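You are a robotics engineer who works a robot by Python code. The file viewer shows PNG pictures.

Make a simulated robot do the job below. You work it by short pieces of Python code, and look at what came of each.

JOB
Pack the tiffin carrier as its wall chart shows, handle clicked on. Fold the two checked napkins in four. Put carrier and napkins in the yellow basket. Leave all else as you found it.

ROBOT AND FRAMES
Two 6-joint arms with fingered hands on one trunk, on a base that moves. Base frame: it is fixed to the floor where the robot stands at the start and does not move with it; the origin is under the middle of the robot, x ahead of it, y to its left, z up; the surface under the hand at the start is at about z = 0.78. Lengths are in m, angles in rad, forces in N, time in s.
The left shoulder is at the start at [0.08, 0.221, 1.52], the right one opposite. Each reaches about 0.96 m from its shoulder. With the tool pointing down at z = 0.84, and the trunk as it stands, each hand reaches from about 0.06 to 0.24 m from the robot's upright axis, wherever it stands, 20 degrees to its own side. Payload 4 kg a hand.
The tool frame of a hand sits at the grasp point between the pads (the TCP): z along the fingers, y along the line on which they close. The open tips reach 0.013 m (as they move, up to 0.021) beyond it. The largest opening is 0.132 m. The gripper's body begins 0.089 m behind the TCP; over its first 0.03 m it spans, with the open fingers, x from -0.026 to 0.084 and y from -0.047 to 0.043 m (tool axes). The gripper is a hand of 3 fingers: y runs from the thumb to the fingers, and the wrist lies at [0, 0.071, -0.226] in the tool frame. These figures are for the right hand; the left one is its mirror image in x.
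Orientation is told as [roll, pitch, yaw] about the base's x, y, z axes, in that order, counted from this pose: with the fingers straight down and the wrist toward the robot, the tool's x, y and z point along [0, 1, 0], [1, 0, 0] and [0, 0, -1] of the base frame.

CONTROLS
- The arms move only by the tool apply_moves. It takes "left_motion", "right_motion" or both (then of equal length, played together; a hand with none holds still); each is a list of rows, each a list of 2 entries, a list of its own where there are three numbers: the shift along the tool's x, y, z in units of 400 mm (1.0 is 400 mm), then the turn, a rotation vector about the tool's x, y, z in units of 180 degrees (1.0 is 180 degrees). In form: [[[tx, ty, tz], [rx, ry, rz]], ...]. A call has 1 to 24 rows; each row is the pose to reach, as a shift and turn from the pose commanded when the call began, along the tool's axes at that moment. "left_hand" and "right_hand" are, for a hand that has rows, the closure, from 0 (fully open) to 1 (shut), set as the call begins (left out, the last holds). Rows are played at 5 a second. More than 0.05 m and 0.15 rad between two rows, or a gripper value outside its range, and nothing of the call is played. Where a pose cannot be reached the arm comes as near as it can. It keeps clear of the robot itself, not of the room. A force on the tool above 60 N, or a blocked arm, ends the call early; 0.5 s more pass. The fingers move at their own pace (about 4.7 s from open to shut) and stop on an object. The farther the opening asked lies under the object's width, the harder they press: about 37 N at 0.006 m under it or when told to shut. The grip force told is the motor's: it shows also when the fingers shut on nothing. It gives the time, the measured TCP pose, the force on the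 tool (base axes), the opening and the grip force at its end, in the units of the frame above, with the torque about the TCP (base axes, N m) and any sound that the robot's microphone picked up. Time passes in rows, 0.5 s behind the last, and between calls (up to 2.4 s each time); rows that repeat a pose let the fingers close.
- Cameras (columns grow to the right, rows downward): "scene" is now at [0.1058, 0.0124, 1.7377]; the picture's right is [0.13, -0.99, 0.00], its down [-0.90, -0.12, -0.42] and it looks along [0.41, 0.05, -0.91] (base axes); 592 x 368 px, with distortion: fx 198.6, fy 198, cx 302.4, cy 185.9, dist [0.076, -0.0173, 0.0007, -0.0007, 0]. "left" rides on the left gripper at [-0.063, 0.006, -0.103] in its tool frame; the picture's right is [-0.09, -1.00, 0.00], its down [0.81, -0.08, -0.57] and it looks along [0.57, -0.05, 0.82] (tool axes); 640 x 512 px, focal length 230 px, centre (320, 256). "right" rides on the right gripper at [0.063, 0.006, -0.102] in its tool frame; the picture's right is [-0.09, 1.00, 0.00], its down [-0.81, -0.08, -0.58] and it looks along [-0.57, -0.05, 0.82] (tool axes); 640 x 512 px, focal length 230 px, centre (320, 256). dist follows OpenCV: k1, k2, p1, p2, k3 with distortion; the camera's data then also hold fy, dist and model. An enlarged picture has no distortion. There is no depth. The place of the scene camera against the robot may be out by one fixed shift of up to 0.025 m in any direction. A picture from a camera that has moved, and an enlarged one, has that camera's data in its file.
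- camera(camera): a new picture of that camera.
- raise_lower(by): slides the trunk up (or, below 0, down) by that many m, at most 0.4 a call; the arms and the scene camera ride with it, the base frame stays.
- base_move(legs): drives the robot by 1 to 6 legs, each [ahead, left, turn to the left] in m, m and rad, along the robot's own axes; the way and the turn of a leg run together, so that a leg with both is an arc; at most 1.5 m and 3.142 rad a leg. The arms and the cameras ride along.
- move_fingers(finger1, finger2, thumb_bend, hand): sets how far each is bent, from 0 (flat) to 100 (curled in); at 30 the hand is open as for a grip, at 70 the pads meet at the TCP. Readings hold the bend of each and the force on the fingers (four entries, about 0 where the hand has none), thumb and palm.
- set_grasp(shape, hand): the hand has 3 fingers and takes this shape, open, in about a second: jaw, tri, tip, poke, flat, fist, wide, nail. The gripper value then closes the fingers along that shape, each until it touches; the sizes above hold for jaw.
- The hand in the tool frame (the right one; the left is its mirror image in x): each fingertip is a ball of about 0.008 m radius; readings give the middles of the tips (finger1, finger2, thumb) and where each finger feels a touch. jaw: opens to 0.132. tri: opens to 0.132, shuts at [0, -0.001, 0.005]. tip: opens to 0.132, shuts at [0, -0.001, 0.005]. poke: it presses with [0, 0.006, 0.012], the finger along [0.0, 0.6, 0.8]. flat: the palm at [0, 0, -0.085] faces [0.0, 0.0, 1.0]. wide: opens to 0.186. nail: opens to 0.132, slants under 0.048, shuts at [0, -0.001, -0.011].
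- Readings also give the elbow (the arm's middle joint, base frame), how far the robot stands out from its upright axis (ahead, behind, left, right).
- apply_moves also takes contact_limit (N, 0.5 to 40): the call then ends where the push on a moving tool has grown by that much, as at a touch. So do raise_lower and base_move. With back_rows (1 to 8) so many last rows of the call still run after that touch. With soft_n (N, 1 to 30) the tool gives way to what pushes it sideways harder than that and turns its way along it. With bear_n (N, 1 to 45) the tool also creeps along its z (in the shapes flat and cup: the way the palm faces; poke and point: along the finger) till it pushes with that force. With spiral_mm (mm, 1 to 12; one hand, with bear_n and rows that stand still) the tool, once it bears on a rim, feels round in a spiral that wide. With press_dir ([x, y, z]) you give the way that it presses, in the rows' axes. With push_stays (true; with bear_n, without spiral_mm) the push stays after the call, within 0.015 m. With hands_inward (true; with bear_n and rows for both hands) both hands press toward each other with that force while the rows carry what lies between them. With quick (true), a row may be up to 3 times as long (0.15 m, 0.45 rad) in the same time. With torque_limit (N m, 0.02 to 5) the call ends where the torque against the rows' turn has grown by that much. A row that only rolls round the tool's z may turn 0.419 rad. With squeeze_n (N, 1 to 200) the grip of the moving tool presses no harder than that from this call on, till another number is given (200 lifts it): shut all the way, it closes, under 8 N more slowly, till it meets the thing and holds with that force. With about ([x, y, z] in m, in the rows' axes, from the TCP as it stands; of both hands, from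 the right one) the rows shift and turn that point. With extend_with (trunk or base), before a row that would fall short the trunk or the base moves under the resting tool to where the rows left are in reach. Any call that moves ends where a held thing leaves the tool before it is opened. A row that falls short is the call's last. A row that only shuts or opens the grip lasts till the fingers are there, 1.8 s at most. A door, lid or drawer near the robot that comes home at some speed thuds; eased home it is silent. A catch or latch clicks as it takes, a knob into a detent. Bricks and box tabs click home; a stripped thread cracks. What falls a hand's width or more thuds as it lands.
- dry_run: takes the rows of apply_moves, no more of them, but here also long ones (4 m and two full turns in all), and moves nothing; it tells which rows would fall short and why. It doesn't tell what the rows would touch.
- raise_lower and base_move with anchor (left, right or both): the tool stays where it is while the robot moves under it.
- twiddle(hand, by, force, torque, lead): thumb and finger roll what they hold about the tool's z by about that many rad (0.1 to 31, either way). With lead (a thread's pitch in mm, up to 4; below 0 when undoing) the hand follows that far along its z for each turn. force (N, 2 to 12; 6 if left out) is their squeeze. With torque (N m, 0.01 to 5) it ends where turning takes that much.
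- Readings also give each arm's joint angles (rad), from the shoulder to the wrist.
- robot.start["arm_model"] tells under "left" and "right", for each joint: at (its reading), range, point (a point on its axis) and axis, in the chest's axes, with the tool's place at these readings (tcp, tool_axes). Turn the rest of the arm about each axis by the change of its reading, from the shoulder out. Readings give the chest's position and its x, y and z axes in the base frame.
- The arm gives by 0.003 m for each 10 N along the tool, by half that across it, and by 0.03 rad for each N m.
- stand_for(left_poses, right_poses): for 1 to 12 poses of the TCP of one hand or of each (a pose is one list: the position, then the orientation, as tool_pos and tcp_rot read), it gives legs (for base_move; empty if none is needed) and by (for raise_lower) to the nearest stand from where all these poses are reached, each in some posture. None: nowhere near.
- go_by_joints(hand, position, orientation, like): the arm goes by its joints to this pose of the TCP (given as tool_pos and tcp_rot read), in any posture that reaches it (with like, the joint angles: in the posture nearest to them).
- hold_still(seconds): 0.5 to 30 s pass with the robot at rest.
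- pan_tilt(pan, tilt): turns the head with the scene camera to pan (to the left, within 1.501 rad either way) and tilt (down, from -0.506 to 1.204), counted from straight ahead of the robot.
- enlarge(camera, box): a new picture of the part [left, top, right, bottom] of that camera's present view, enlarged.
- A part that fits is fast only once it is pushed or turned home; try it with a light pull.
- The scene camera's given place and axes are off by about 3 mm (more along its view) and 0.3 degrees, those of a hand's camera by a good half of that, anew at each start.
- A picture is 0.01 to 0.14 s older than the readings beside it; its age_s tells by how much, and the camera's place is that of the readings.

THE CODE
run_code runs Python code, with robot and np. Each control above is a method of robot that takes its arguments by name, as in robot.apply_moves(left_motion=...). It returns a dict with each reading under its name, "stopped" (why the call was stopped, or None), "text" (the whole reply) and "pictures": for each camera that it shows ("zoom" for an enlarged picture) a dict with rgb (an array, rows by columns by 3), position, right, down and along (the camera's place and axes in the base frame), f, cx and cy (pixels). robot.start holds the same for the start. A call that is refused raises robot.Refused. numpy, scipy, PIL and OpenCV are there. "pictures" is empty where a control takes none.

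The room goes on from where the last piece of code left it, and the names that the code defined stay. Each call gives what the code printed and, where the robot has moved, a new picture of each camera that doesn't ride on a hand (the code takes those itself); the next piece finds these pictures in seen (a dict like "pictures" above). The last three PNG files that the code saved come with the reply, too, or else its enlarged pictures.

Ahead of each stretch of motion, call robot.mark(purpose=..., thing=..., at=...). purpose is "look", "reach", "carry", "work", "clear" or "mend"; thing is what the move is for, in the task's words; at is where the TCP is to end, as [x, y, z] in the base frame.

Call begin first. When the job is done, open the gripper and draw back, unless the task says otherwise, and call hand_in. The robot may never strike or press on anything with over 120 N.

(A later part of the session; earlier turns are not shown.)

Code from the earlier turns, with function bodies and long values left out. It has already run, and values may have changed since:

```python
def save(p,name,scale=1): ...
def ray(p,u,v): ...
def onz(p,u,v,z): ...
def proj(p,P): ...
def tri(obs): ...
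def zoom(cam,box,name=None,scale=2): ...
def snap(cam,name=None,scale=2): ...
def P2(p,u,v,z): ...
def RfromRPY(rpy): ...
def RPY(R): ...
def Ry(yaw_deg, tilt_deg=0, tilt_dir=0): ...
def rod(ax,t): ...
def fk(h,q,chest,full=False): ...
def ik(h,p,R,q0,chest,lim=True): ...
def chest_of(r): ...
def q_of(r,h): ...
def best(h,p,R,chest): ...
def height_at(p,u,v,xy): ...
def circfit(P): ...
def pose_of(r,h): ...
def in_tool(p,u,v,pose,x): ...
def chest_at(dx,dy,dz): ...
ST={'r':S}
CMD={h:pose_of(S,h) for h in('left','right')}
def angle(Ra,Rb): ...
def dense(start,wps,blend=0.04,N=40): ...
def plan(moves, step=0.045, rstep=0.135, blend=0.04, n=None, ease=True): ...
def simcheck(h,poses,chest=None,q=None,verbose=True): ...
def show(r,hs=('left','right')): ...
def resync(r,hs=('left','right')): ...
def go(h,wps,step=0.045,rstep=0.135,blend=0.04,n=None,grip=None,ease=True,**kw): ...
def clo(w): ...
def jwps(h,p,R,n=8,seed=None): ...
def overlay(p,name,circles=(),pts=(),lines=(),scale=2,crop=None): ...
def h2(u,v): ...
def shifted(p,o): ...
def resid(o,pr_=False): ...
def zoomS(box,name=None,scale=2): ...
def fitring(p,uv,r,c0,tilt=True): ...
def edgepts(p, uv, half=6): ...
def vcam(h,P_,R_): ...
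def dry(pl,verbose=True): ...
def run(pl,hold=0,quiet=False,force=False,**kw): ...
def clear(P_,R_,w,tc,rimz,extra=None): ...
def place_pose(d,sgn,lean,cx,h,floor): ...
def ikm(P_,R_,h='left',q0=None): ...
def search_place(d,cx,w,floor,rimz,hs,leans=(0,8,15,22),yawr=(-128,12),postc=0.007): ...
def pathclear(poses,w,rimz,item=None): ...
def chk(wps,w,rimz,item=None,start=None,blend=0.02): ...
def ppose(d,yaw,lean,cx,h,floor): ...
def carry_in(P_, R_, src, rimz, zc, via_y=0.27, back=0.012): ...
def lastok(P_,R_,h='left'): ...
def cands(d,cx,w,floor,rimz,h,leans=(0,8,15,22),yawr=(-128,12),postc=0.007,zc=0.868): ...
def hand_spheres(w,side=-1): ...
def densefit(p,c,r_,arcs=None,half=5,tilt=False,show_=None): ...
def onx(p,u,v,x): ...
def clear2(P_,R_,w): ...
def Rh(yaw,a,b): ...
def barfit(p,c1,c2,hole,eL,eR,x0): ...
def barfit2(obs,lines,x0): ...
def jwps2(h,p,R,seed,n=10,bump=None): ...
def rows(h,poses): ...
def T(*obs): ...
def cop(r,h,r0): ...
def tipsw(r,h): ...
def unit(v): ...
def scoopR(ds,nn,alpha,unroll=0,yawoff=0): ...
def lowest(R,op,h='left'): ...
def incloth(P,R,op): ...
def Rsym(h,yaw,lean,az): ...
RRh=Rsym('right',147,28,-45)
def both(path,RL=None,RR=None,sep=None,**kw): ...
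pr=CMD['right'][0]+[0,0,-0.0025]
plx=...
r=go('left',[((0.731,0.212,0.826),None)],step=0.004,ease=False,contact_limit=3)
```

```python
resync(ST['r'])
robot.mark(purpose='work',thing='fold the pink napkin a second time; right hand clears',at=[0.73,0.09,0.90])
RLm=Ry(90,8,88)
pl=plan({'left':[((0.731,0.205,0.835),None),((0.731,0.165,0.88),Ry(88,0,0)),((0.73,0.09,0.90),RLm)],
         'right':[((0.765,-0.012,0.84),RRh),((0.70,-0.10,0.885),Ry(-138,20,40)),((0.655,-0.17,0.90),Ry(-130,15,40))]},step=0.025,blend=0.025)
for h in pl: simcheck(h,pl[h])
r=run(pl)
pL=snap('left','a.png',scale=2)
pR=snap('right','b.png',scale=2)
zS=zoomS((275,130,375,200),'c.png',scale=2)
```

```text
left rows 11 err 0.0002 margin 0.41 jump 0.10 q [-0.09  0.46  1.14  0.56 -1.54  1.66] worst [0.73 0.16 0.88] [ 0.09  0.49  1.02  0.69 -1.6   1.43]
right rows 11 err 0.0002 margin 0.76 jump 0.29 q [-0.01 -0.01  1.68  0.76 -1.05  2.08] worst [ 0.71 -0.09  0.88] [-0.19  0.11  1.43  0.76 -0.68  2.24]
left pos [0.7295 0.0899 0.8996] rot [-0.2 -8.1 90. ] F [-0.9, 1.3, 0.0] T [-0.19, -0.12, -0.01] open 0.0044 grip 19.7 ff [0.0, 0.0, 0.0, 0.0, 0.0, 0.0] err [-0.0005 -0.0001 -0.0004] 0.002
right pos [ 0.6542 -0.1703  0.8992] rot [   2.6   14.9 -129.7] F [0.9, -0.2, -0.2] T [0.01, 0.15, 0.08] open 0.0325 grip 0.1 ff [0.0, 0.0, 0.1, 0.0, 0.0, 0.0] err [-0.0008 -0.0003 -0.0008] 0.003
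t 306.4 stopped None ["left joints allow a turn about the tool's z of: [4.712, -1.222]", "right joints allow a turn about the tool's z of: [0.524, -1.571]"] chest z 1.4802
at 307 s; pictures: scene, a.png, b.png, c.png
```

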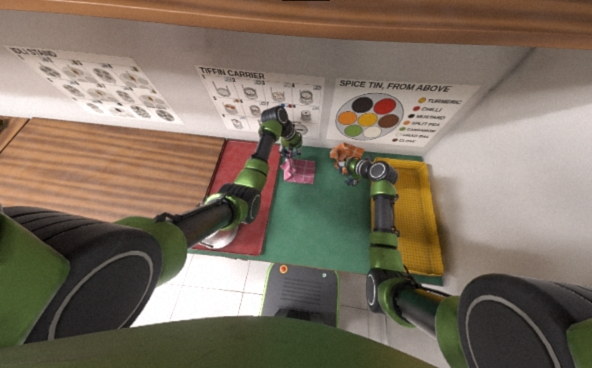

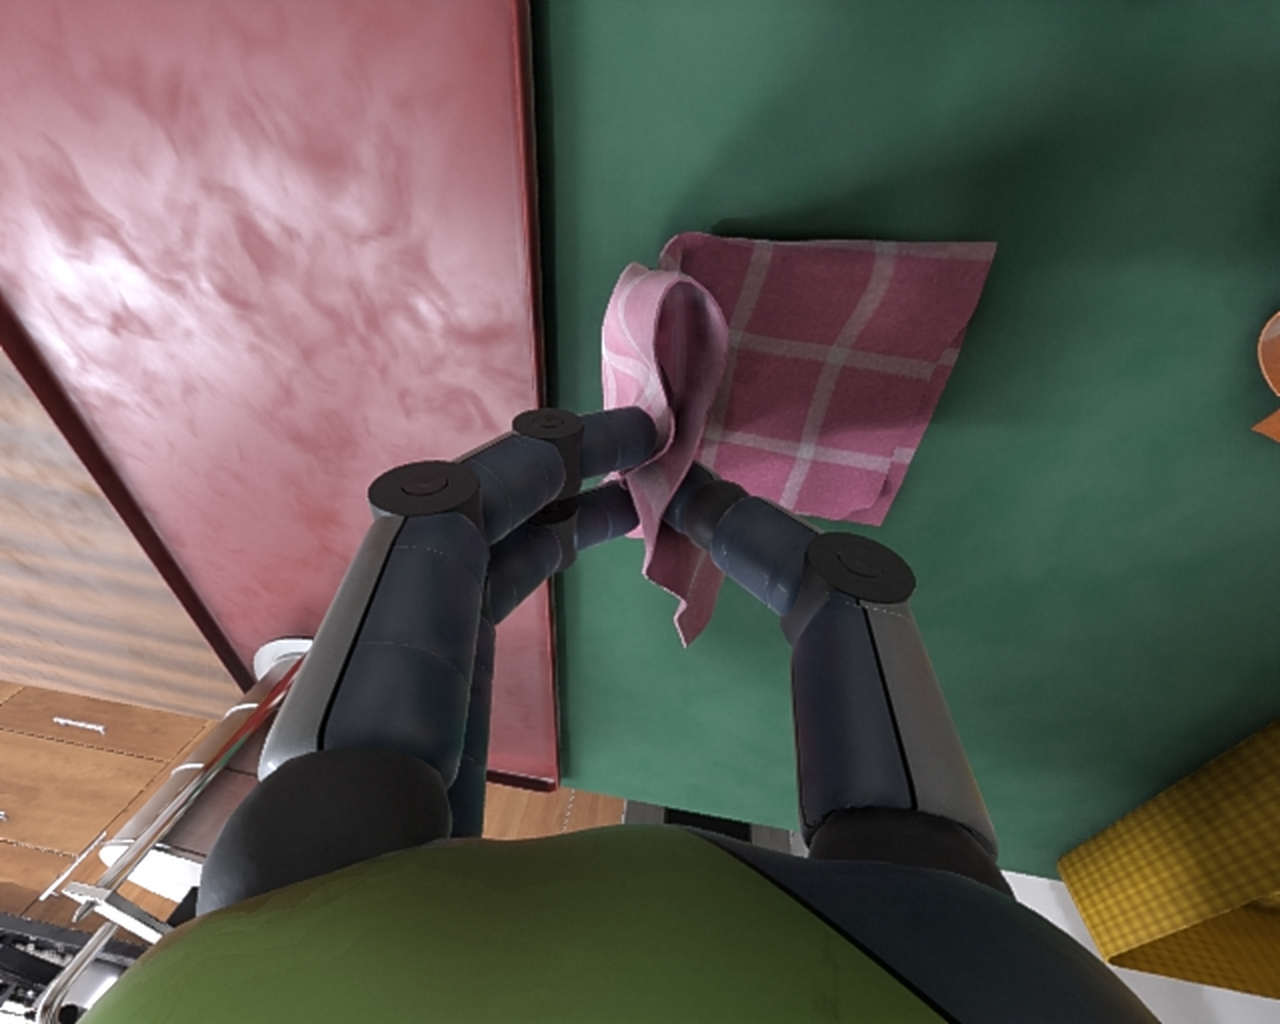

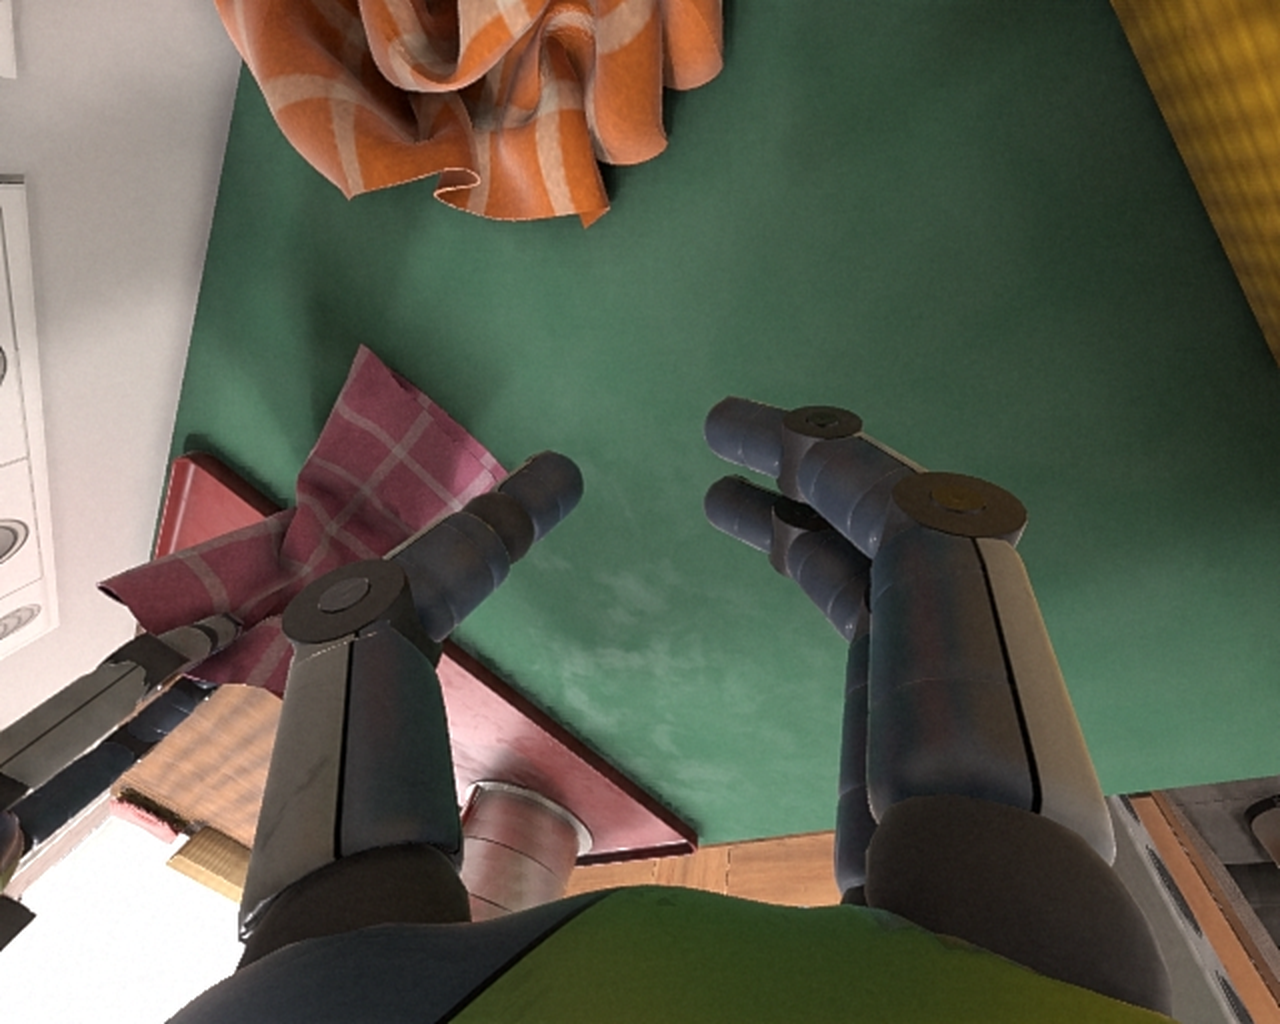

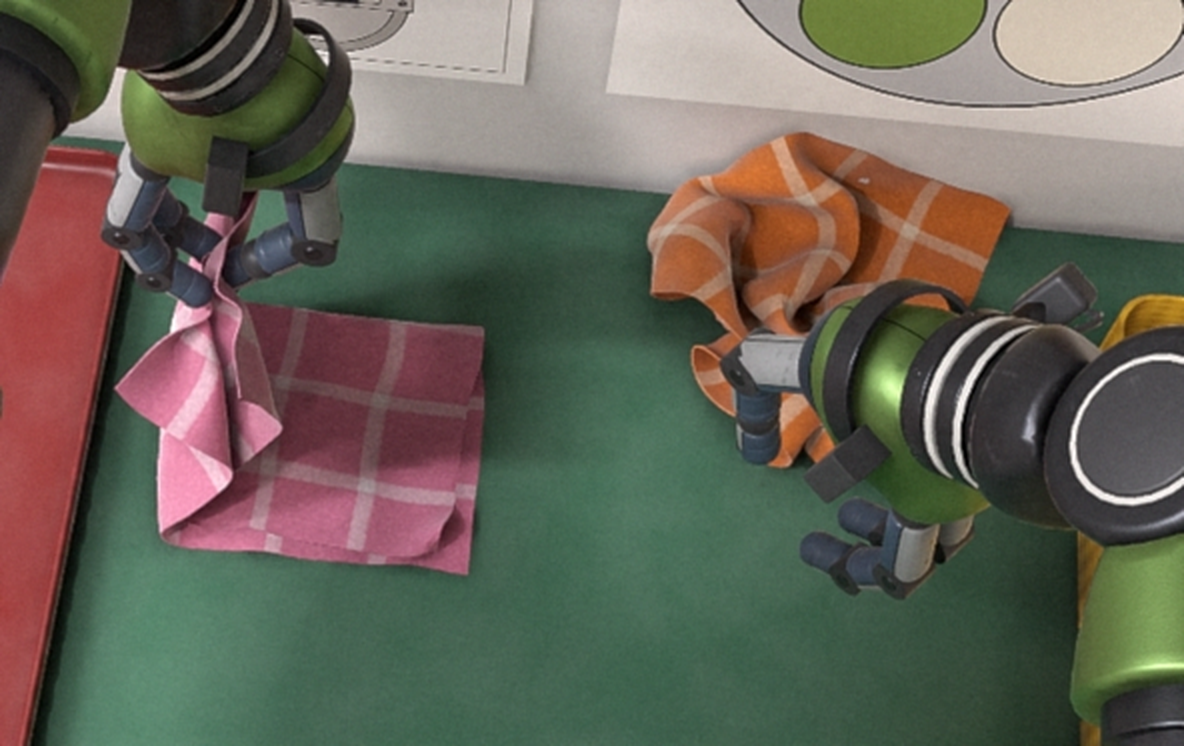

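```python
print(P2(pL,997,242,0.784).round(4),P2(pL,881,526,0.781).round(4),P2(zS,484,327,0.784).round(4),P2(zS,468,574,0.781).round(4))
print('outer corner',P2(zS,115,388,0.88).round(3),'inner',T((zS,281,428),(pL,686,647)))
RLe=Ry(88,32,88);print(lowest(RLe,0.0),lowest(RLe,0.03))
robot.mark(purpose='work',thing='fold the pink napkin a second time',at=[0.728,-0.008,0.812])
pl=plan({'left':[((0.73,0.035,0.872),Ry(88,26,88)),((0.729,-0.004,0.835),RLe),((0.728,-0.008,0.812),RLe)]},step=0.018,rstep=0.1,blend=0.02)
simcheck('left',pl['left'])
r=run(pl)
pL=snap('left','a.png',scale=2)
pR=snap('right');zR=zoom('right',(120,150,320,310),'b.png',scale=2)
zS=zoomS((280,145,335,190),'c.png',scale=2)
```

```text
[ 0.7883 -0.0249  0.784 ] [ 0.6535 -0.0346  0.781 ] [ 0.7873 -0.0291  0.784 ] [ 0.6525 -0.0359  0.781 ]
outer corner [0.675 0.127 0.88 ] inner (array([0.6582, 0.0592, 0.8894]), [0.0085, 0.0085])
{'tip': np.float64(-0.0092), 'dip': np.float64(0.0129), 'pip': np.float64(0.0401), 'thumb': np.float64(-0.0174), 'tdip': np.float64(-0.0121), 'tpip': np.float64(-0.0031), 'cam': np.float64(0.0649)} {'tip': np.float64(-0.0013), 'dip': np.float64(0.0209), 'pip': np.float64(0.048), 'thumb': np.float64(-0.0253), 'tdip': np.float64(-0.0201), 'tpip': np.float64(-0.0111), 'cam': np.float64(0.0649)}
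left rows 9 err 0.0241 margin 0.11 jump 0.39 q [-0.43  0.86  0.15  0.16 -0.96  1.88] worst [ 0.73 -0.01  0.82] [-0.43  0.87  0.15  0.16 -0.97  1.88]
['left hand would fall short: row 8, 9 (row 8: the arm is stretched; short by 0.014 m and 0.0 rad; the last pose is in reach with the trunk moved by -0.15 m; with extend_with the robot looks for a place from which the rows are in reach)']
left rows 9 err 0.0241 margin 0.11 jump 0.39 q [-0.43  0.86  0.15  0.16 -0.96  1.88] worst [ 0.73 -0.01  0.82] [-0.43  0.87  0.15  0.16 -0.97  1.88]
Traceback (most recent call last):
  File "code172", line 7, in <module>
    r=run(pl)
  File "code31", line 14, in run
    raise RuntimeError('unreachable')
RuntimeError: unreachable
at 307 s; pictures: scene
```

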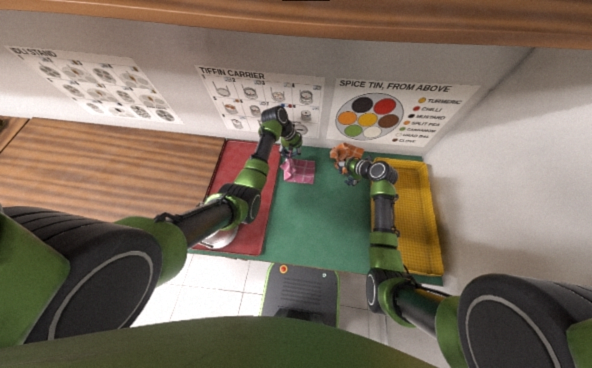

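```python
for ln,az in [(28,72),(25,72),(22,72),(20,68)]:
    RLe=Ry(88,ln,az)
    pl=plan({'left':[((0.731,0.035,0.872),Ry(88,ln-4,az)),((0.731,-0.004,0.835),RLe),((0.731,-0.008,0.812),RLe)]},step=0.018,rstep=0.1,blend=0.02)
    q,me,mm=simcheck('left',pl['left'])
    if me<0.001 and q[2]>0.3 and dry(pl,False): break
else: raise RuntimeError
print(ln,az)
r=run(pl)
pL=snap('left','a.png',scale=2)
pR=snap('right');zR=zoom('right',(120,150,320,310),'b.png',scale=2)
zS=zoomS((280,145,335,190),'c.png',scale=2)
```

```text
left rows 9 err 0.0001 margin 0.50 jump 0.13 q [-0.41  0.62  0.59  0.2  -1.02  1.82] worst [0.73 0.08 0.9 ] [-0.13  0.45  1.14  0.51 -1.51  1.67]
28 72
left pos [ 0.7305 -0.0078  0.812 ] rot [ -8.3 -26.9  90.1] F [-0.8, 2.2, 1.0] T [-0.39, -0.1, -0.09] open 0.0044 grip 20.2 ff [0.0, 0.1, 0.0, 0.0, 0.0, 0.0] err [-0.0005  0.0002  0.    ] 0.003
t 308.8 stopped None ["left joints allow a turn about the tool's z of: [0.175, -0.873]"] chest z 1.4802
at 309 s; pictures: scene, a.png, b.png, c.png
```

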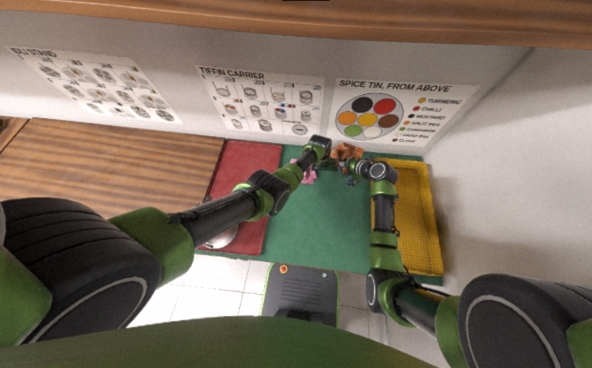

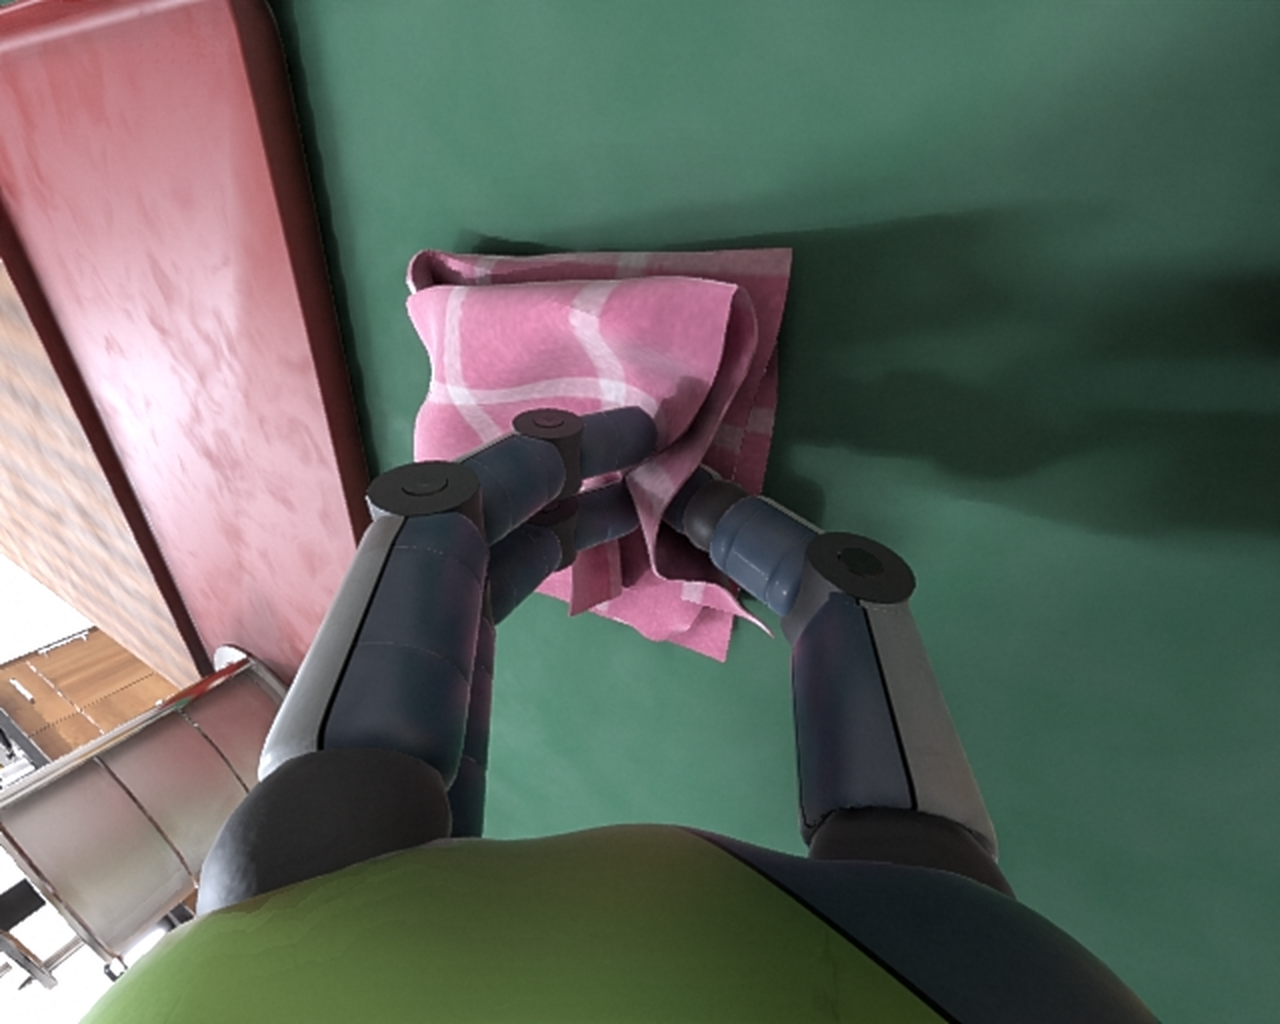

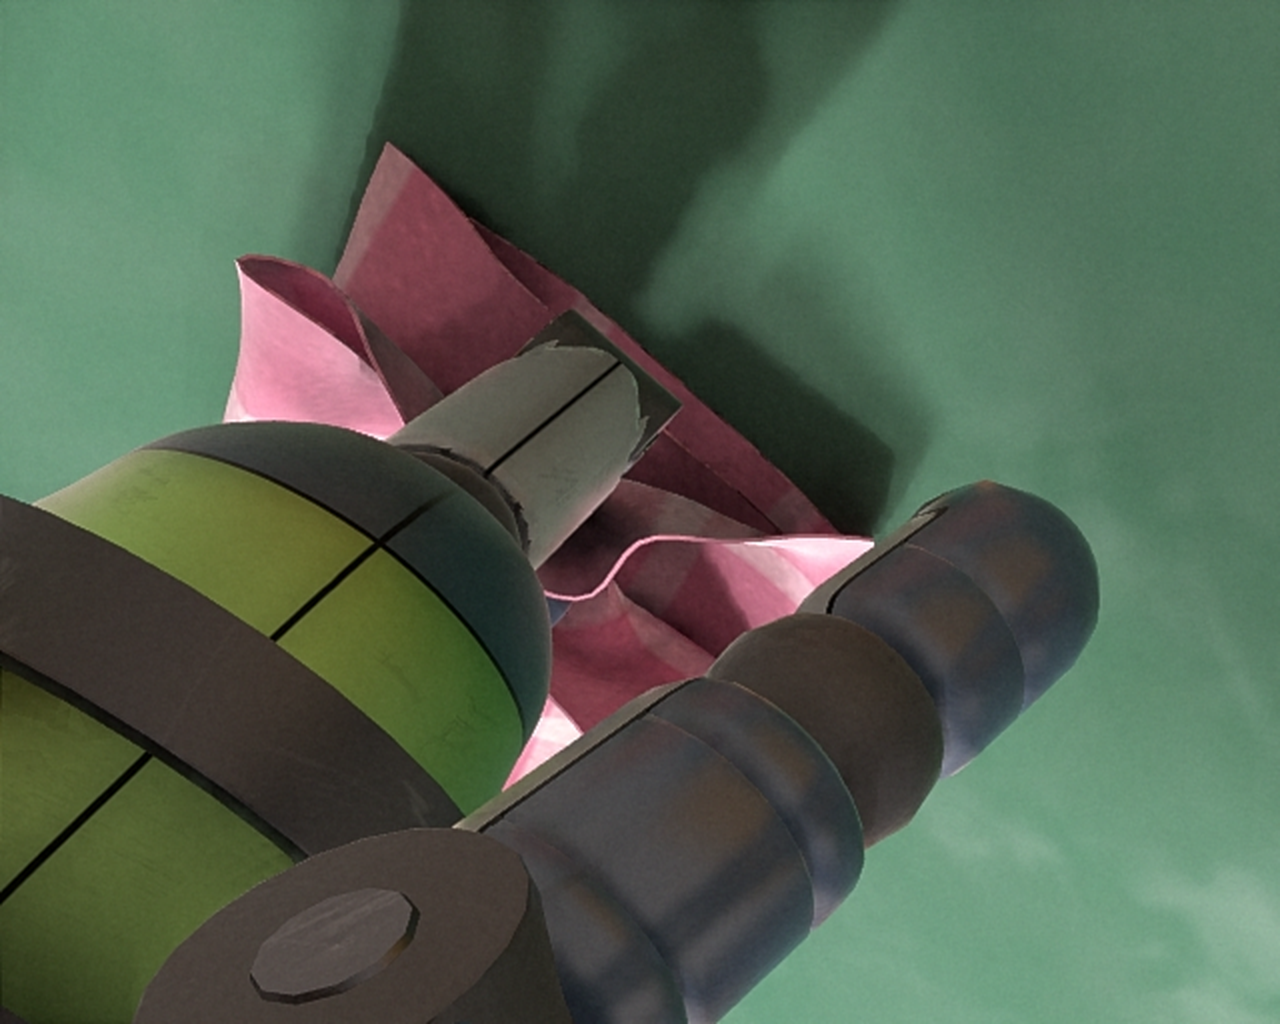

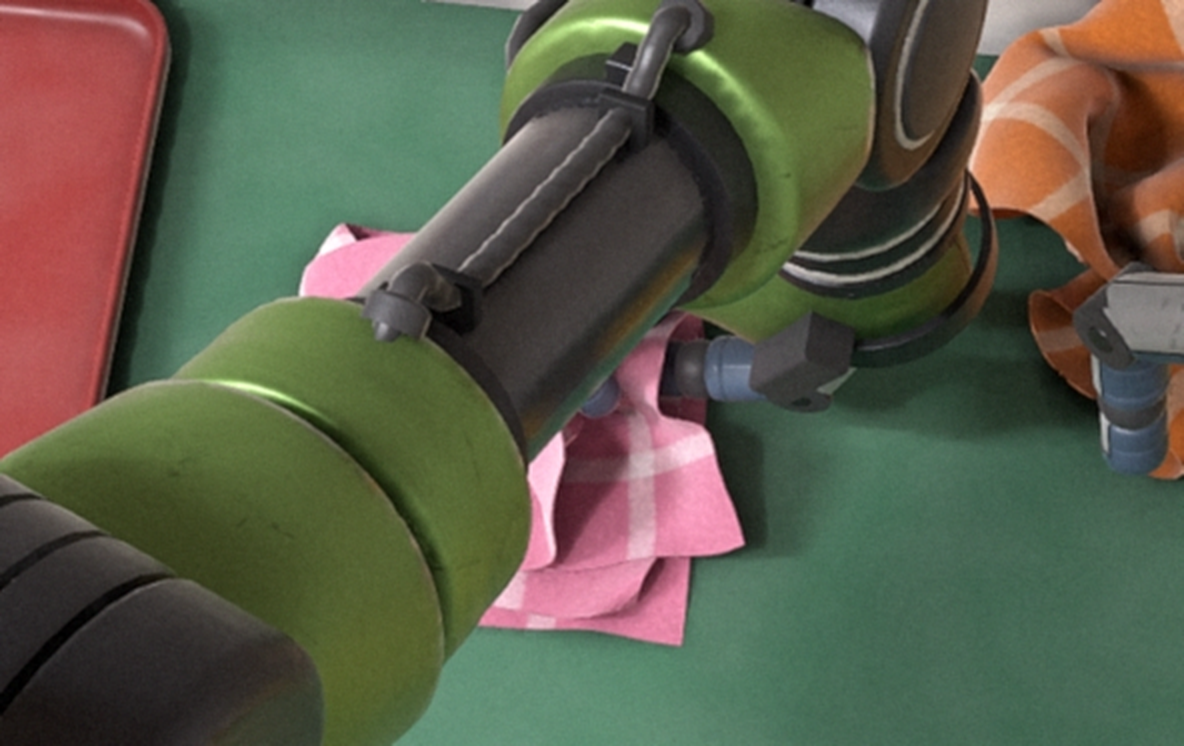

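```python
robot.mark(purpose='clear',thing='let go of the pink napkin',at=[0.729,-0.014,0.814])
r=go('left',[((0.730,-0.013,0.814),RLe)],step=0.002,ease=False,grip=clo(0.04),hold=3)
pL=snap('left','a.png',scale=2)
pR=snap('right');zR=zoom('right',(120,150,320,310),'b.png',scale=2)
zS=zoomS((280,145,335,190),'c.png',scale=2)
```

```text
left pos [ 0.7296 -0.0134  0.8129] rot [ -8.3 -26.9  90.1] F [-1.2, 1.8, 0.7] T [-0.32, -0.14, -0.1] open 0.0403 grip 0.0 ff [0.0, 0.0, 0.0, 0.0, 0.0, 0.0] err [-0.0004 -0.0004 -0.0011] 0.003
t 310.1 stopped None ["left joints allow a turn about the tool's z of: [0.175, -0.873]"] chest z 1.4802
at 310 s; pictures: scene, a.png, b.png, c.png
```

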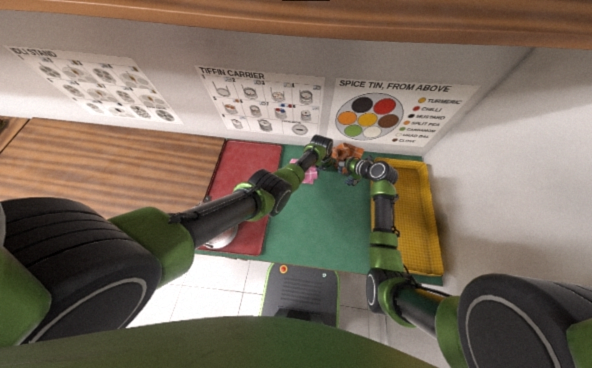

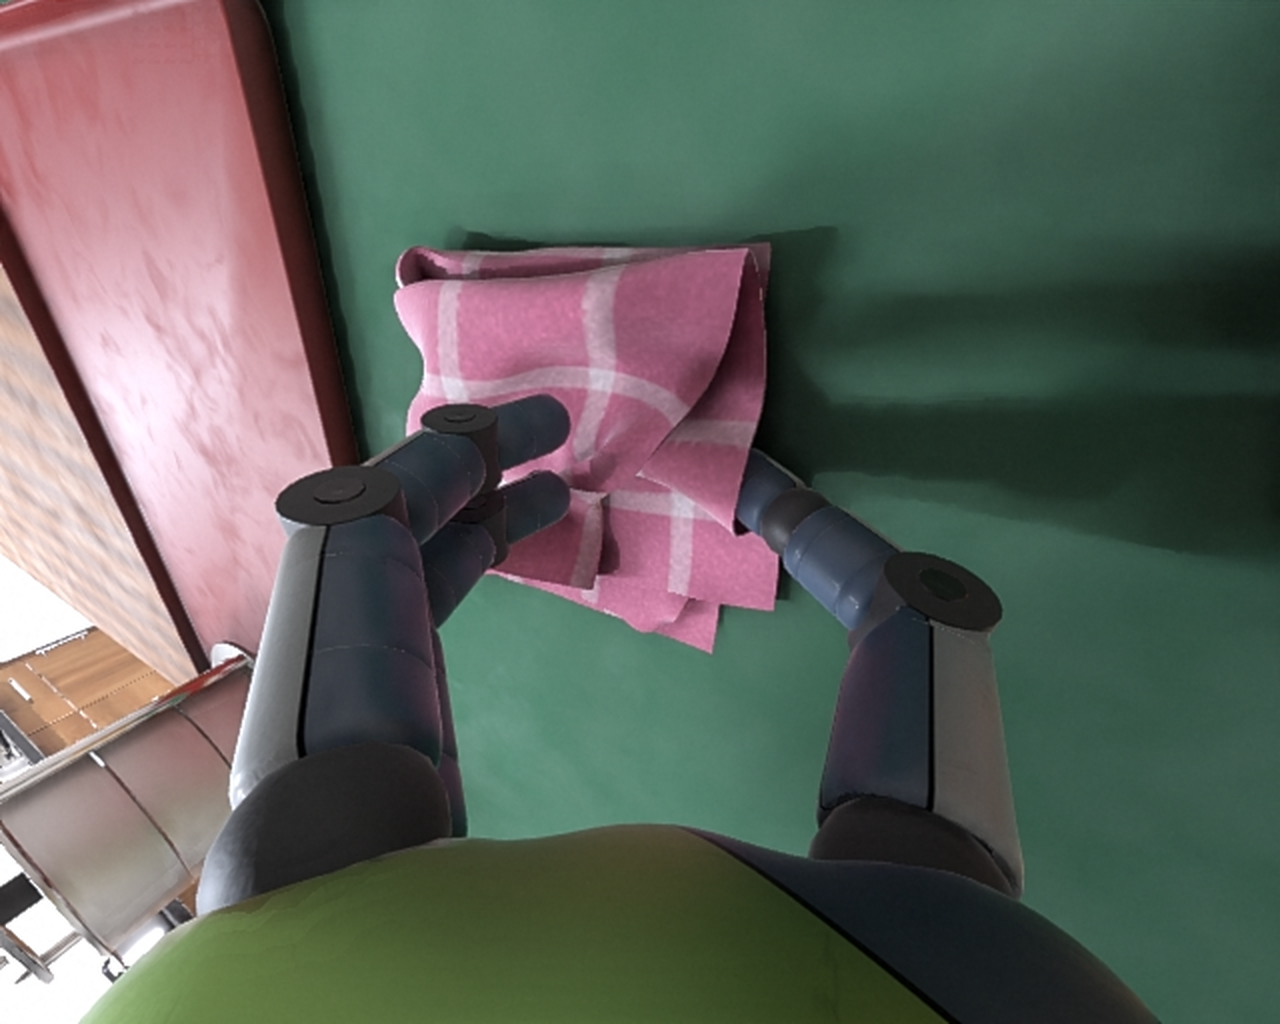

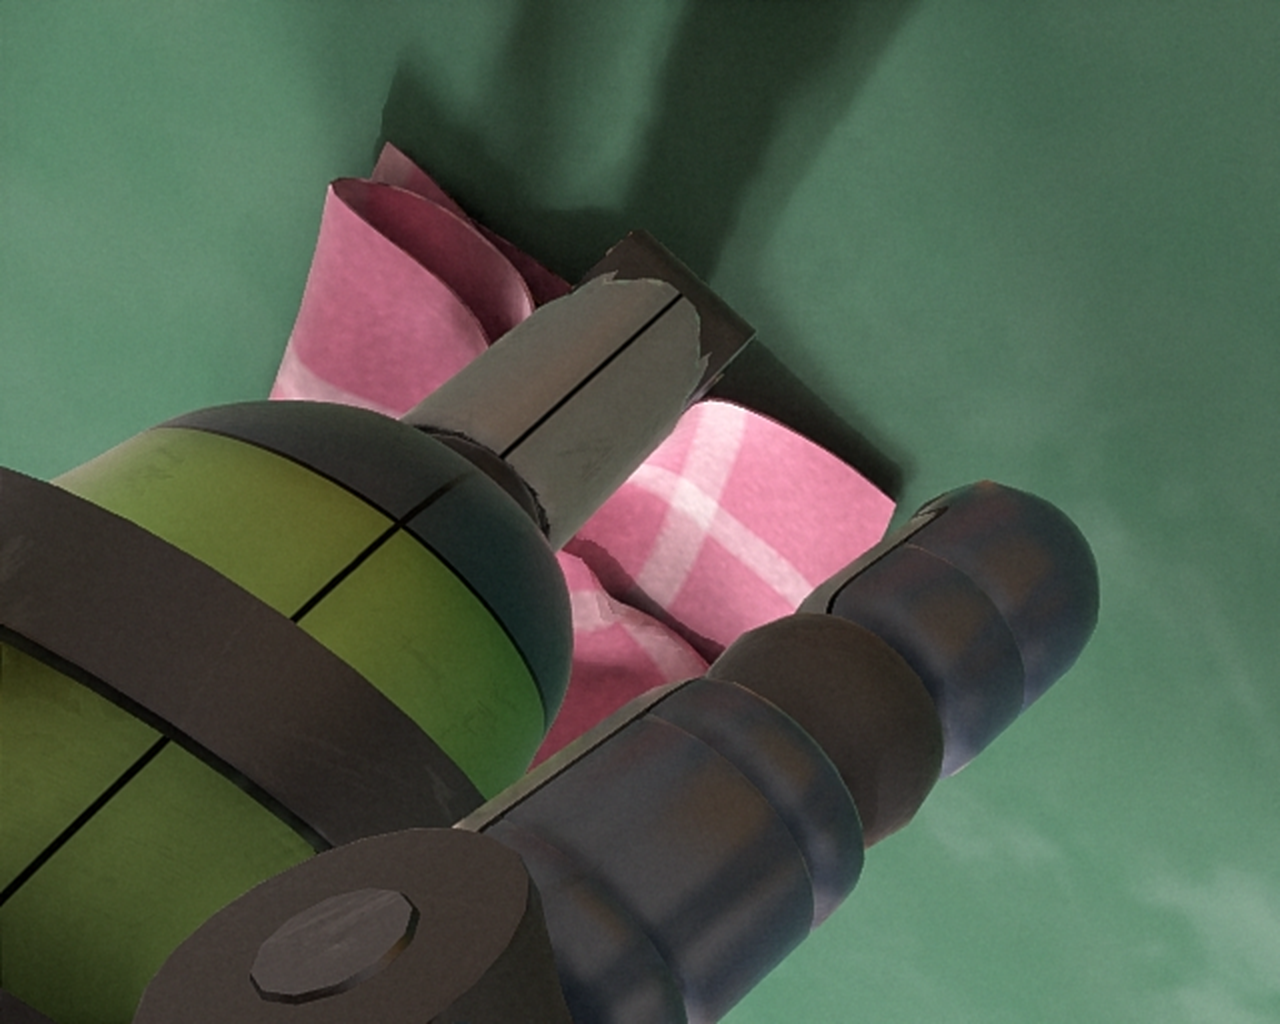

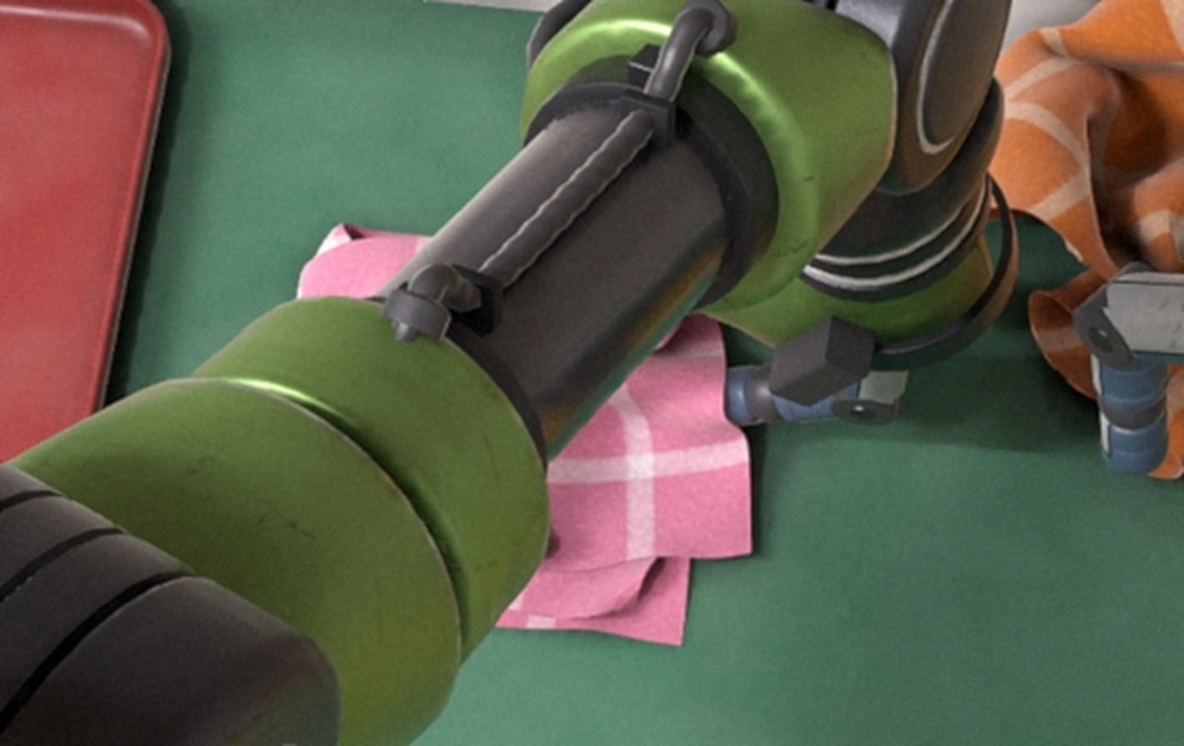

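```python
resync(ST['r'],['left'])
robot.mark(purpose='clear',thing='draw the thumb out from under the pink napkin',at=[0.69,0.09,0.865])
pl=plan({'left':[((0.730,-0.028,0.816),RLe),((0.725,-0.02,0.865),Ry(90,18,72)),((0.69,0.09,0.868),Ry(100,10,-70))]},step=0.025,rstep=0.12,blend=0.012)
simcheck('left',pl['left'])
r=run(pl)
pL=snap('left','a.png',scale=2)
pR=snap('right');zR=zoom('right',(120,150,320,310),'b.png',scale=2)
zS=zoomS((280,150,330,190),'c.png',scale=2)
```

```text
left rows 8 err 0.0001 margin 0.55 jump 0.24 q [ 0.04  0.27  1.26  0.87 -1.42  1.61] worst [ 0.73 -0.03  0.82] [-0.44  0.64  0.59  0.2  -1.03  1.85]
left pos [0.6902 0.0905 0.8692] rot [-1.9 10.1 99.8] F [0.5, -0.1, -0.3] T [0.02, 0.06, -0.03] open 0.0403 grip 0.1 ff [0.0, 0.0, 0.1, 0.0, 0.1, 0.0] err [0.0002 0.0005 0.0012] 0.005
t 312.3 stopped None ["left joints allow a turn about the tool's z of: [1.222, -1.047]"] chest z 1.4802
at 312 s; pictures: scene, a.png, b.png, c.png
```

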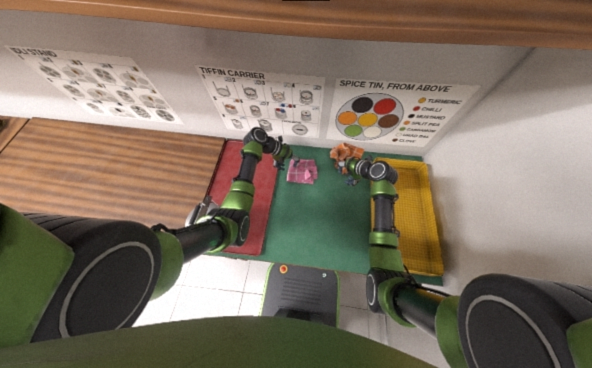

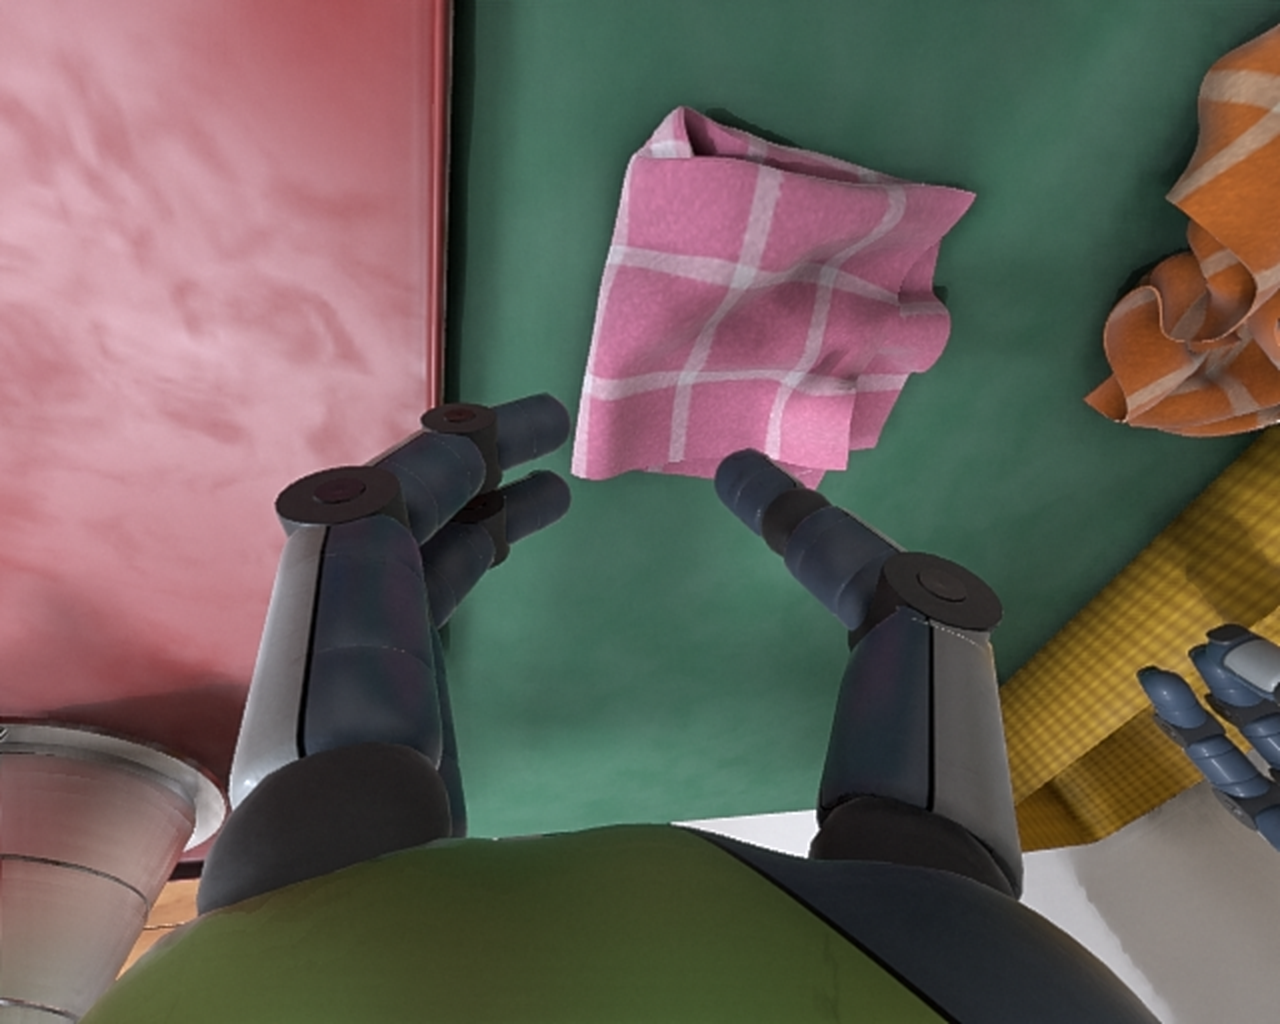

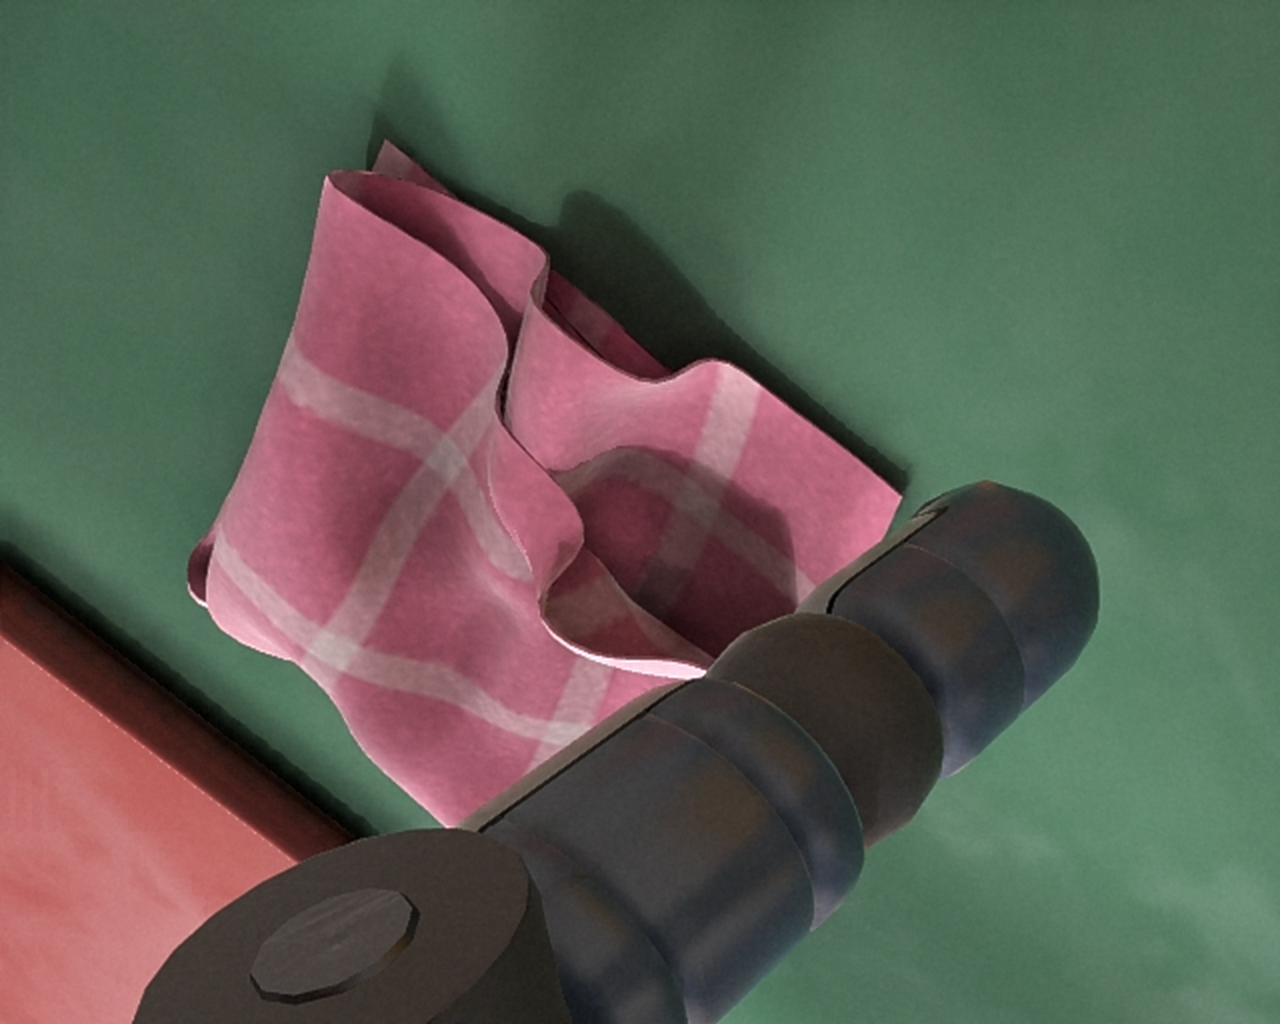

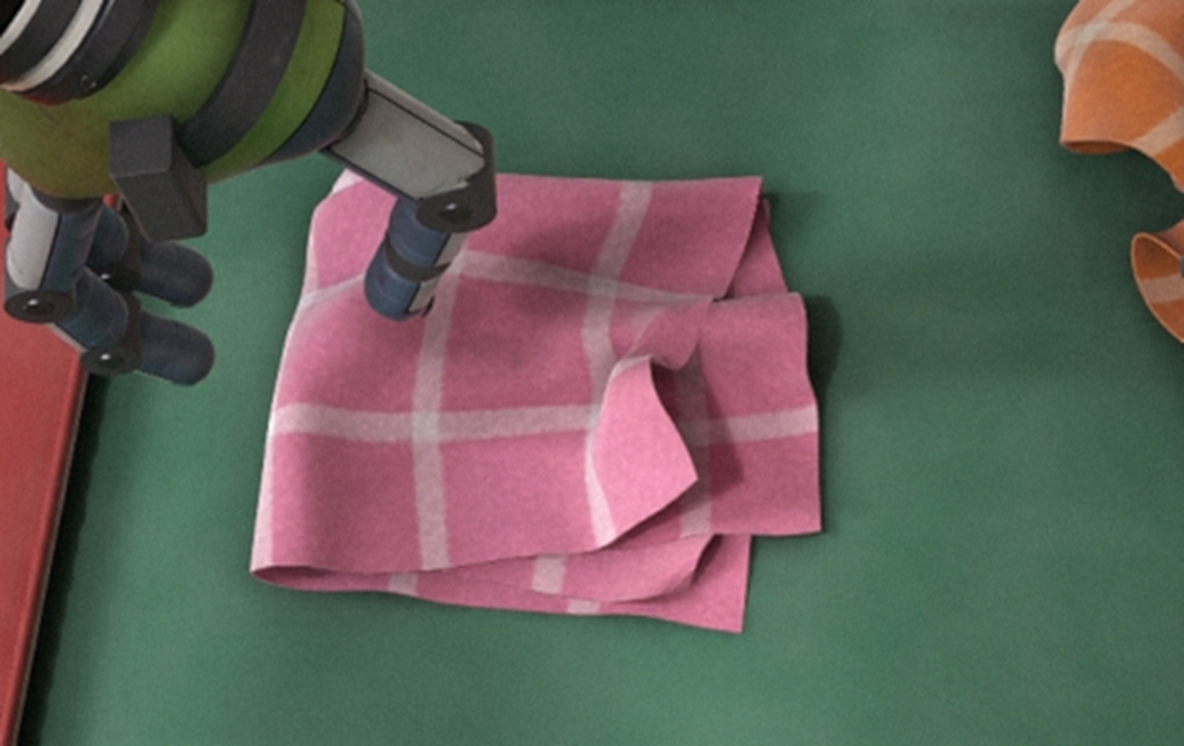

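```python
print('top corner',T((zS,696,479),(pL,846,469)))
print('top s1 edge',T((zS,640,360),(pL,848,385)),T((zS,640,360),(zR,560,635)))
print('top near stripe',T((zS,606,543),(pL,772,455)))
print('top cross',T((zS,598,417),(pL,793,380)))
print('3rd corner',T((zS,820,530),(zR,902,497)),T((zS,820,530),(pL,877,447)))
print('crease end top',T((zS,762,177),(zR,328,177)))
print('spine near',T((zS,251,573),(pL,572,473)))
print('spine far',T((zS,345,170),(pL,682,106)))
print('bottom',P2(zS,743,632,0.781).round(4))
print('mid cross',T((zS,427,428),(pL,685,380)),T((zS,600,285),(pL,826,277)))
```

```text
top corner (array([ 0.681 , -0.0189,  0.8111]), [0.0, 0.0])
top s1 edge (array([0.7155, 0.0003, 0.8107]), [0.0, 0.0]) (array([ 0.71  , -0.0006,  0.8162]), [0.0021, 0.0021])
top near stripe (array([0.6715, 0.0033, 0.7867]), [0.0004, 0.0004])
top cross (array([0.7082, 0.0106, 0.7892]), [0.0001, 0.0001])
3rd corner (array([ 0.6834, -0.054 ,  0.7842]), [0.0006, 0.0006]) (array([ 0.6846, -0.0539,  0.7835]), [0.0003, 0.0003])
crease end top (array([ 0.7875, -0.0262,  0.7946]), [0.0004, 0.0004])
spine near (array([0.6479, 0.0967, 0.7906]), [0.0008, 0.0008])
spine far (array([0.7763, 0.0894, 0.7953]), [0.0024, 0.0024])
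bottom [ 0.6521 -0.0362  0.781 ]
mid cross (array([0.6984, 0.0574, 0.789 ]), [0.0006, 0.0006]) (array([0.7487, 0.0157, 0.7903]), [0.0009, 0.0009])
at 312 s; pictures: none, as the robot has not moved
```

```python
resync(ST['r'])
Rk=Ry(-147,32,64);fo=Rk@np.array([0,0.0245,0.005]);print(fo.round(4),(Rk@np.array([0.012,0,0])).round(4),lowest(Rk,0.032,'right'))
robot.mark(purpose='work',thing='smooth the top corner of the folded pink napkin',at=list((np.array([0.693,-0.033,0.798])-fo).round(3)))
pl=plan({'left':[((0.64,0.14,0.90),Ry(115,15,-60)),((0.58,0.15,0.90),Ry(125,20,-50)),((0.58,0.15,0.90),Ry(125,20,-50))],
         'right':[((0.70,-0.07,0.875),Rk),(np.array([0.738,0.042,0.845])-fo,Rk),(np.array([0.735,0.038,0.803])-fo,Rk)]},step=0.035,blend=0.02)
for h in pl: simcheck(h,pl[h])
r=run(pl)
r=go('right',[(np.array([0.712,0.0,0.801])-fo,Rk),(np.array([0.693,-0.033,0.799])-fo,Rk)],step=0.012,blend=0.01)
print(np.round(tipsw(r,'right'),4))
pL=snap('left');zL=zoom('left',(330,60,560,244),'a.png',scale=2)
pR=snap('right','b.png',scale=2)
zS=zoomS((280,150,330,190),'c.png',scale=2)
```

```text
[-0.018  -0.0081 -0.0154] [ 0.0069 -0.0092 -0.0033] {'tip': np.float64(-0.0281), 'dip': np.float64(-0.0258), 'pip': np.float64(-0.0134), 'thumb': np.float64(-0.0018), 'tdip': np.float64(0.0182), 'tpip': np.float64(0.0459), 'cam': np.float64(0.0389)}
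left rows 10 err 0.0001 margin 0.59 jump 0.10 q [ 0.27 -0.17  1.8   1.   -1.29  1.78] worst [0.68 0.1  0.87] [ 0.06  0.23  1.33  0.88 -1.42  1.64]
right rows 10 err 0.0001 margin 0.65 jump 0.34 q [-0.36  0.44  0.68  1.69 -0.37  1.59] worst [0.75 0.05 0.82] [-0.36  0.44  0.68  1.69 -0.37  1.59]
left pos [0.5797 0.1507 0.9002] rot [ -1.8  19.7 124.5] F [-0.2, 1.5, -1.1] T [-0.26, -0.09, -0.04] open 0.0403 grip 0.1 ff [0.0, 0.1, 0.1, 0.0, 0.1, 0.0] err [-0.0003  0.0007  0.0002] 0.005
right pos [0.7536 0.0468 0.8178] rot [ -17.8   27.1 -151.3] F [0.8, -0.9, -0.2] T [0.04, 0.11, 0.13] open 0.0325 grip 0.0 ff [0.0, 0.0, 0.1, 0.1, 0.0, 0.0] err [ 0.0006  0.0007 -0.0006] 0.002
t 314.9 stopped None ["left joints allow a turn about the tool's z of: [1.222, -0.873]", "right joints allow a turn about the tool's z of: [0.175, -0.698]"] chest z 1.4802
right pos [ 0.7117 -0.0247  0.8136] rot [ -17.8   27.1 -151.3] F [1.0, -0.7, -0.2] T [0.01, 0.16, 0.18] open 0.0325 grip 0.1 ff [0.1, 0.0, 0.0, 0.0, 0.0, 0.1] err [ 0.0007  0.0002 -0.0008] 0.002
t 317.3 stopped None ["right joints allow a turn about the tool's z of: [0.175, -5.585]"] chest z 1.4802
[[ 0.7009 -0.0421  0.7948]
 [ 0.6869 -0.024   0.8017]
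 [ 0.732  -0.012   0.8209]]
at 317 s; pictures: scene, a.png, b.png, c.png
```

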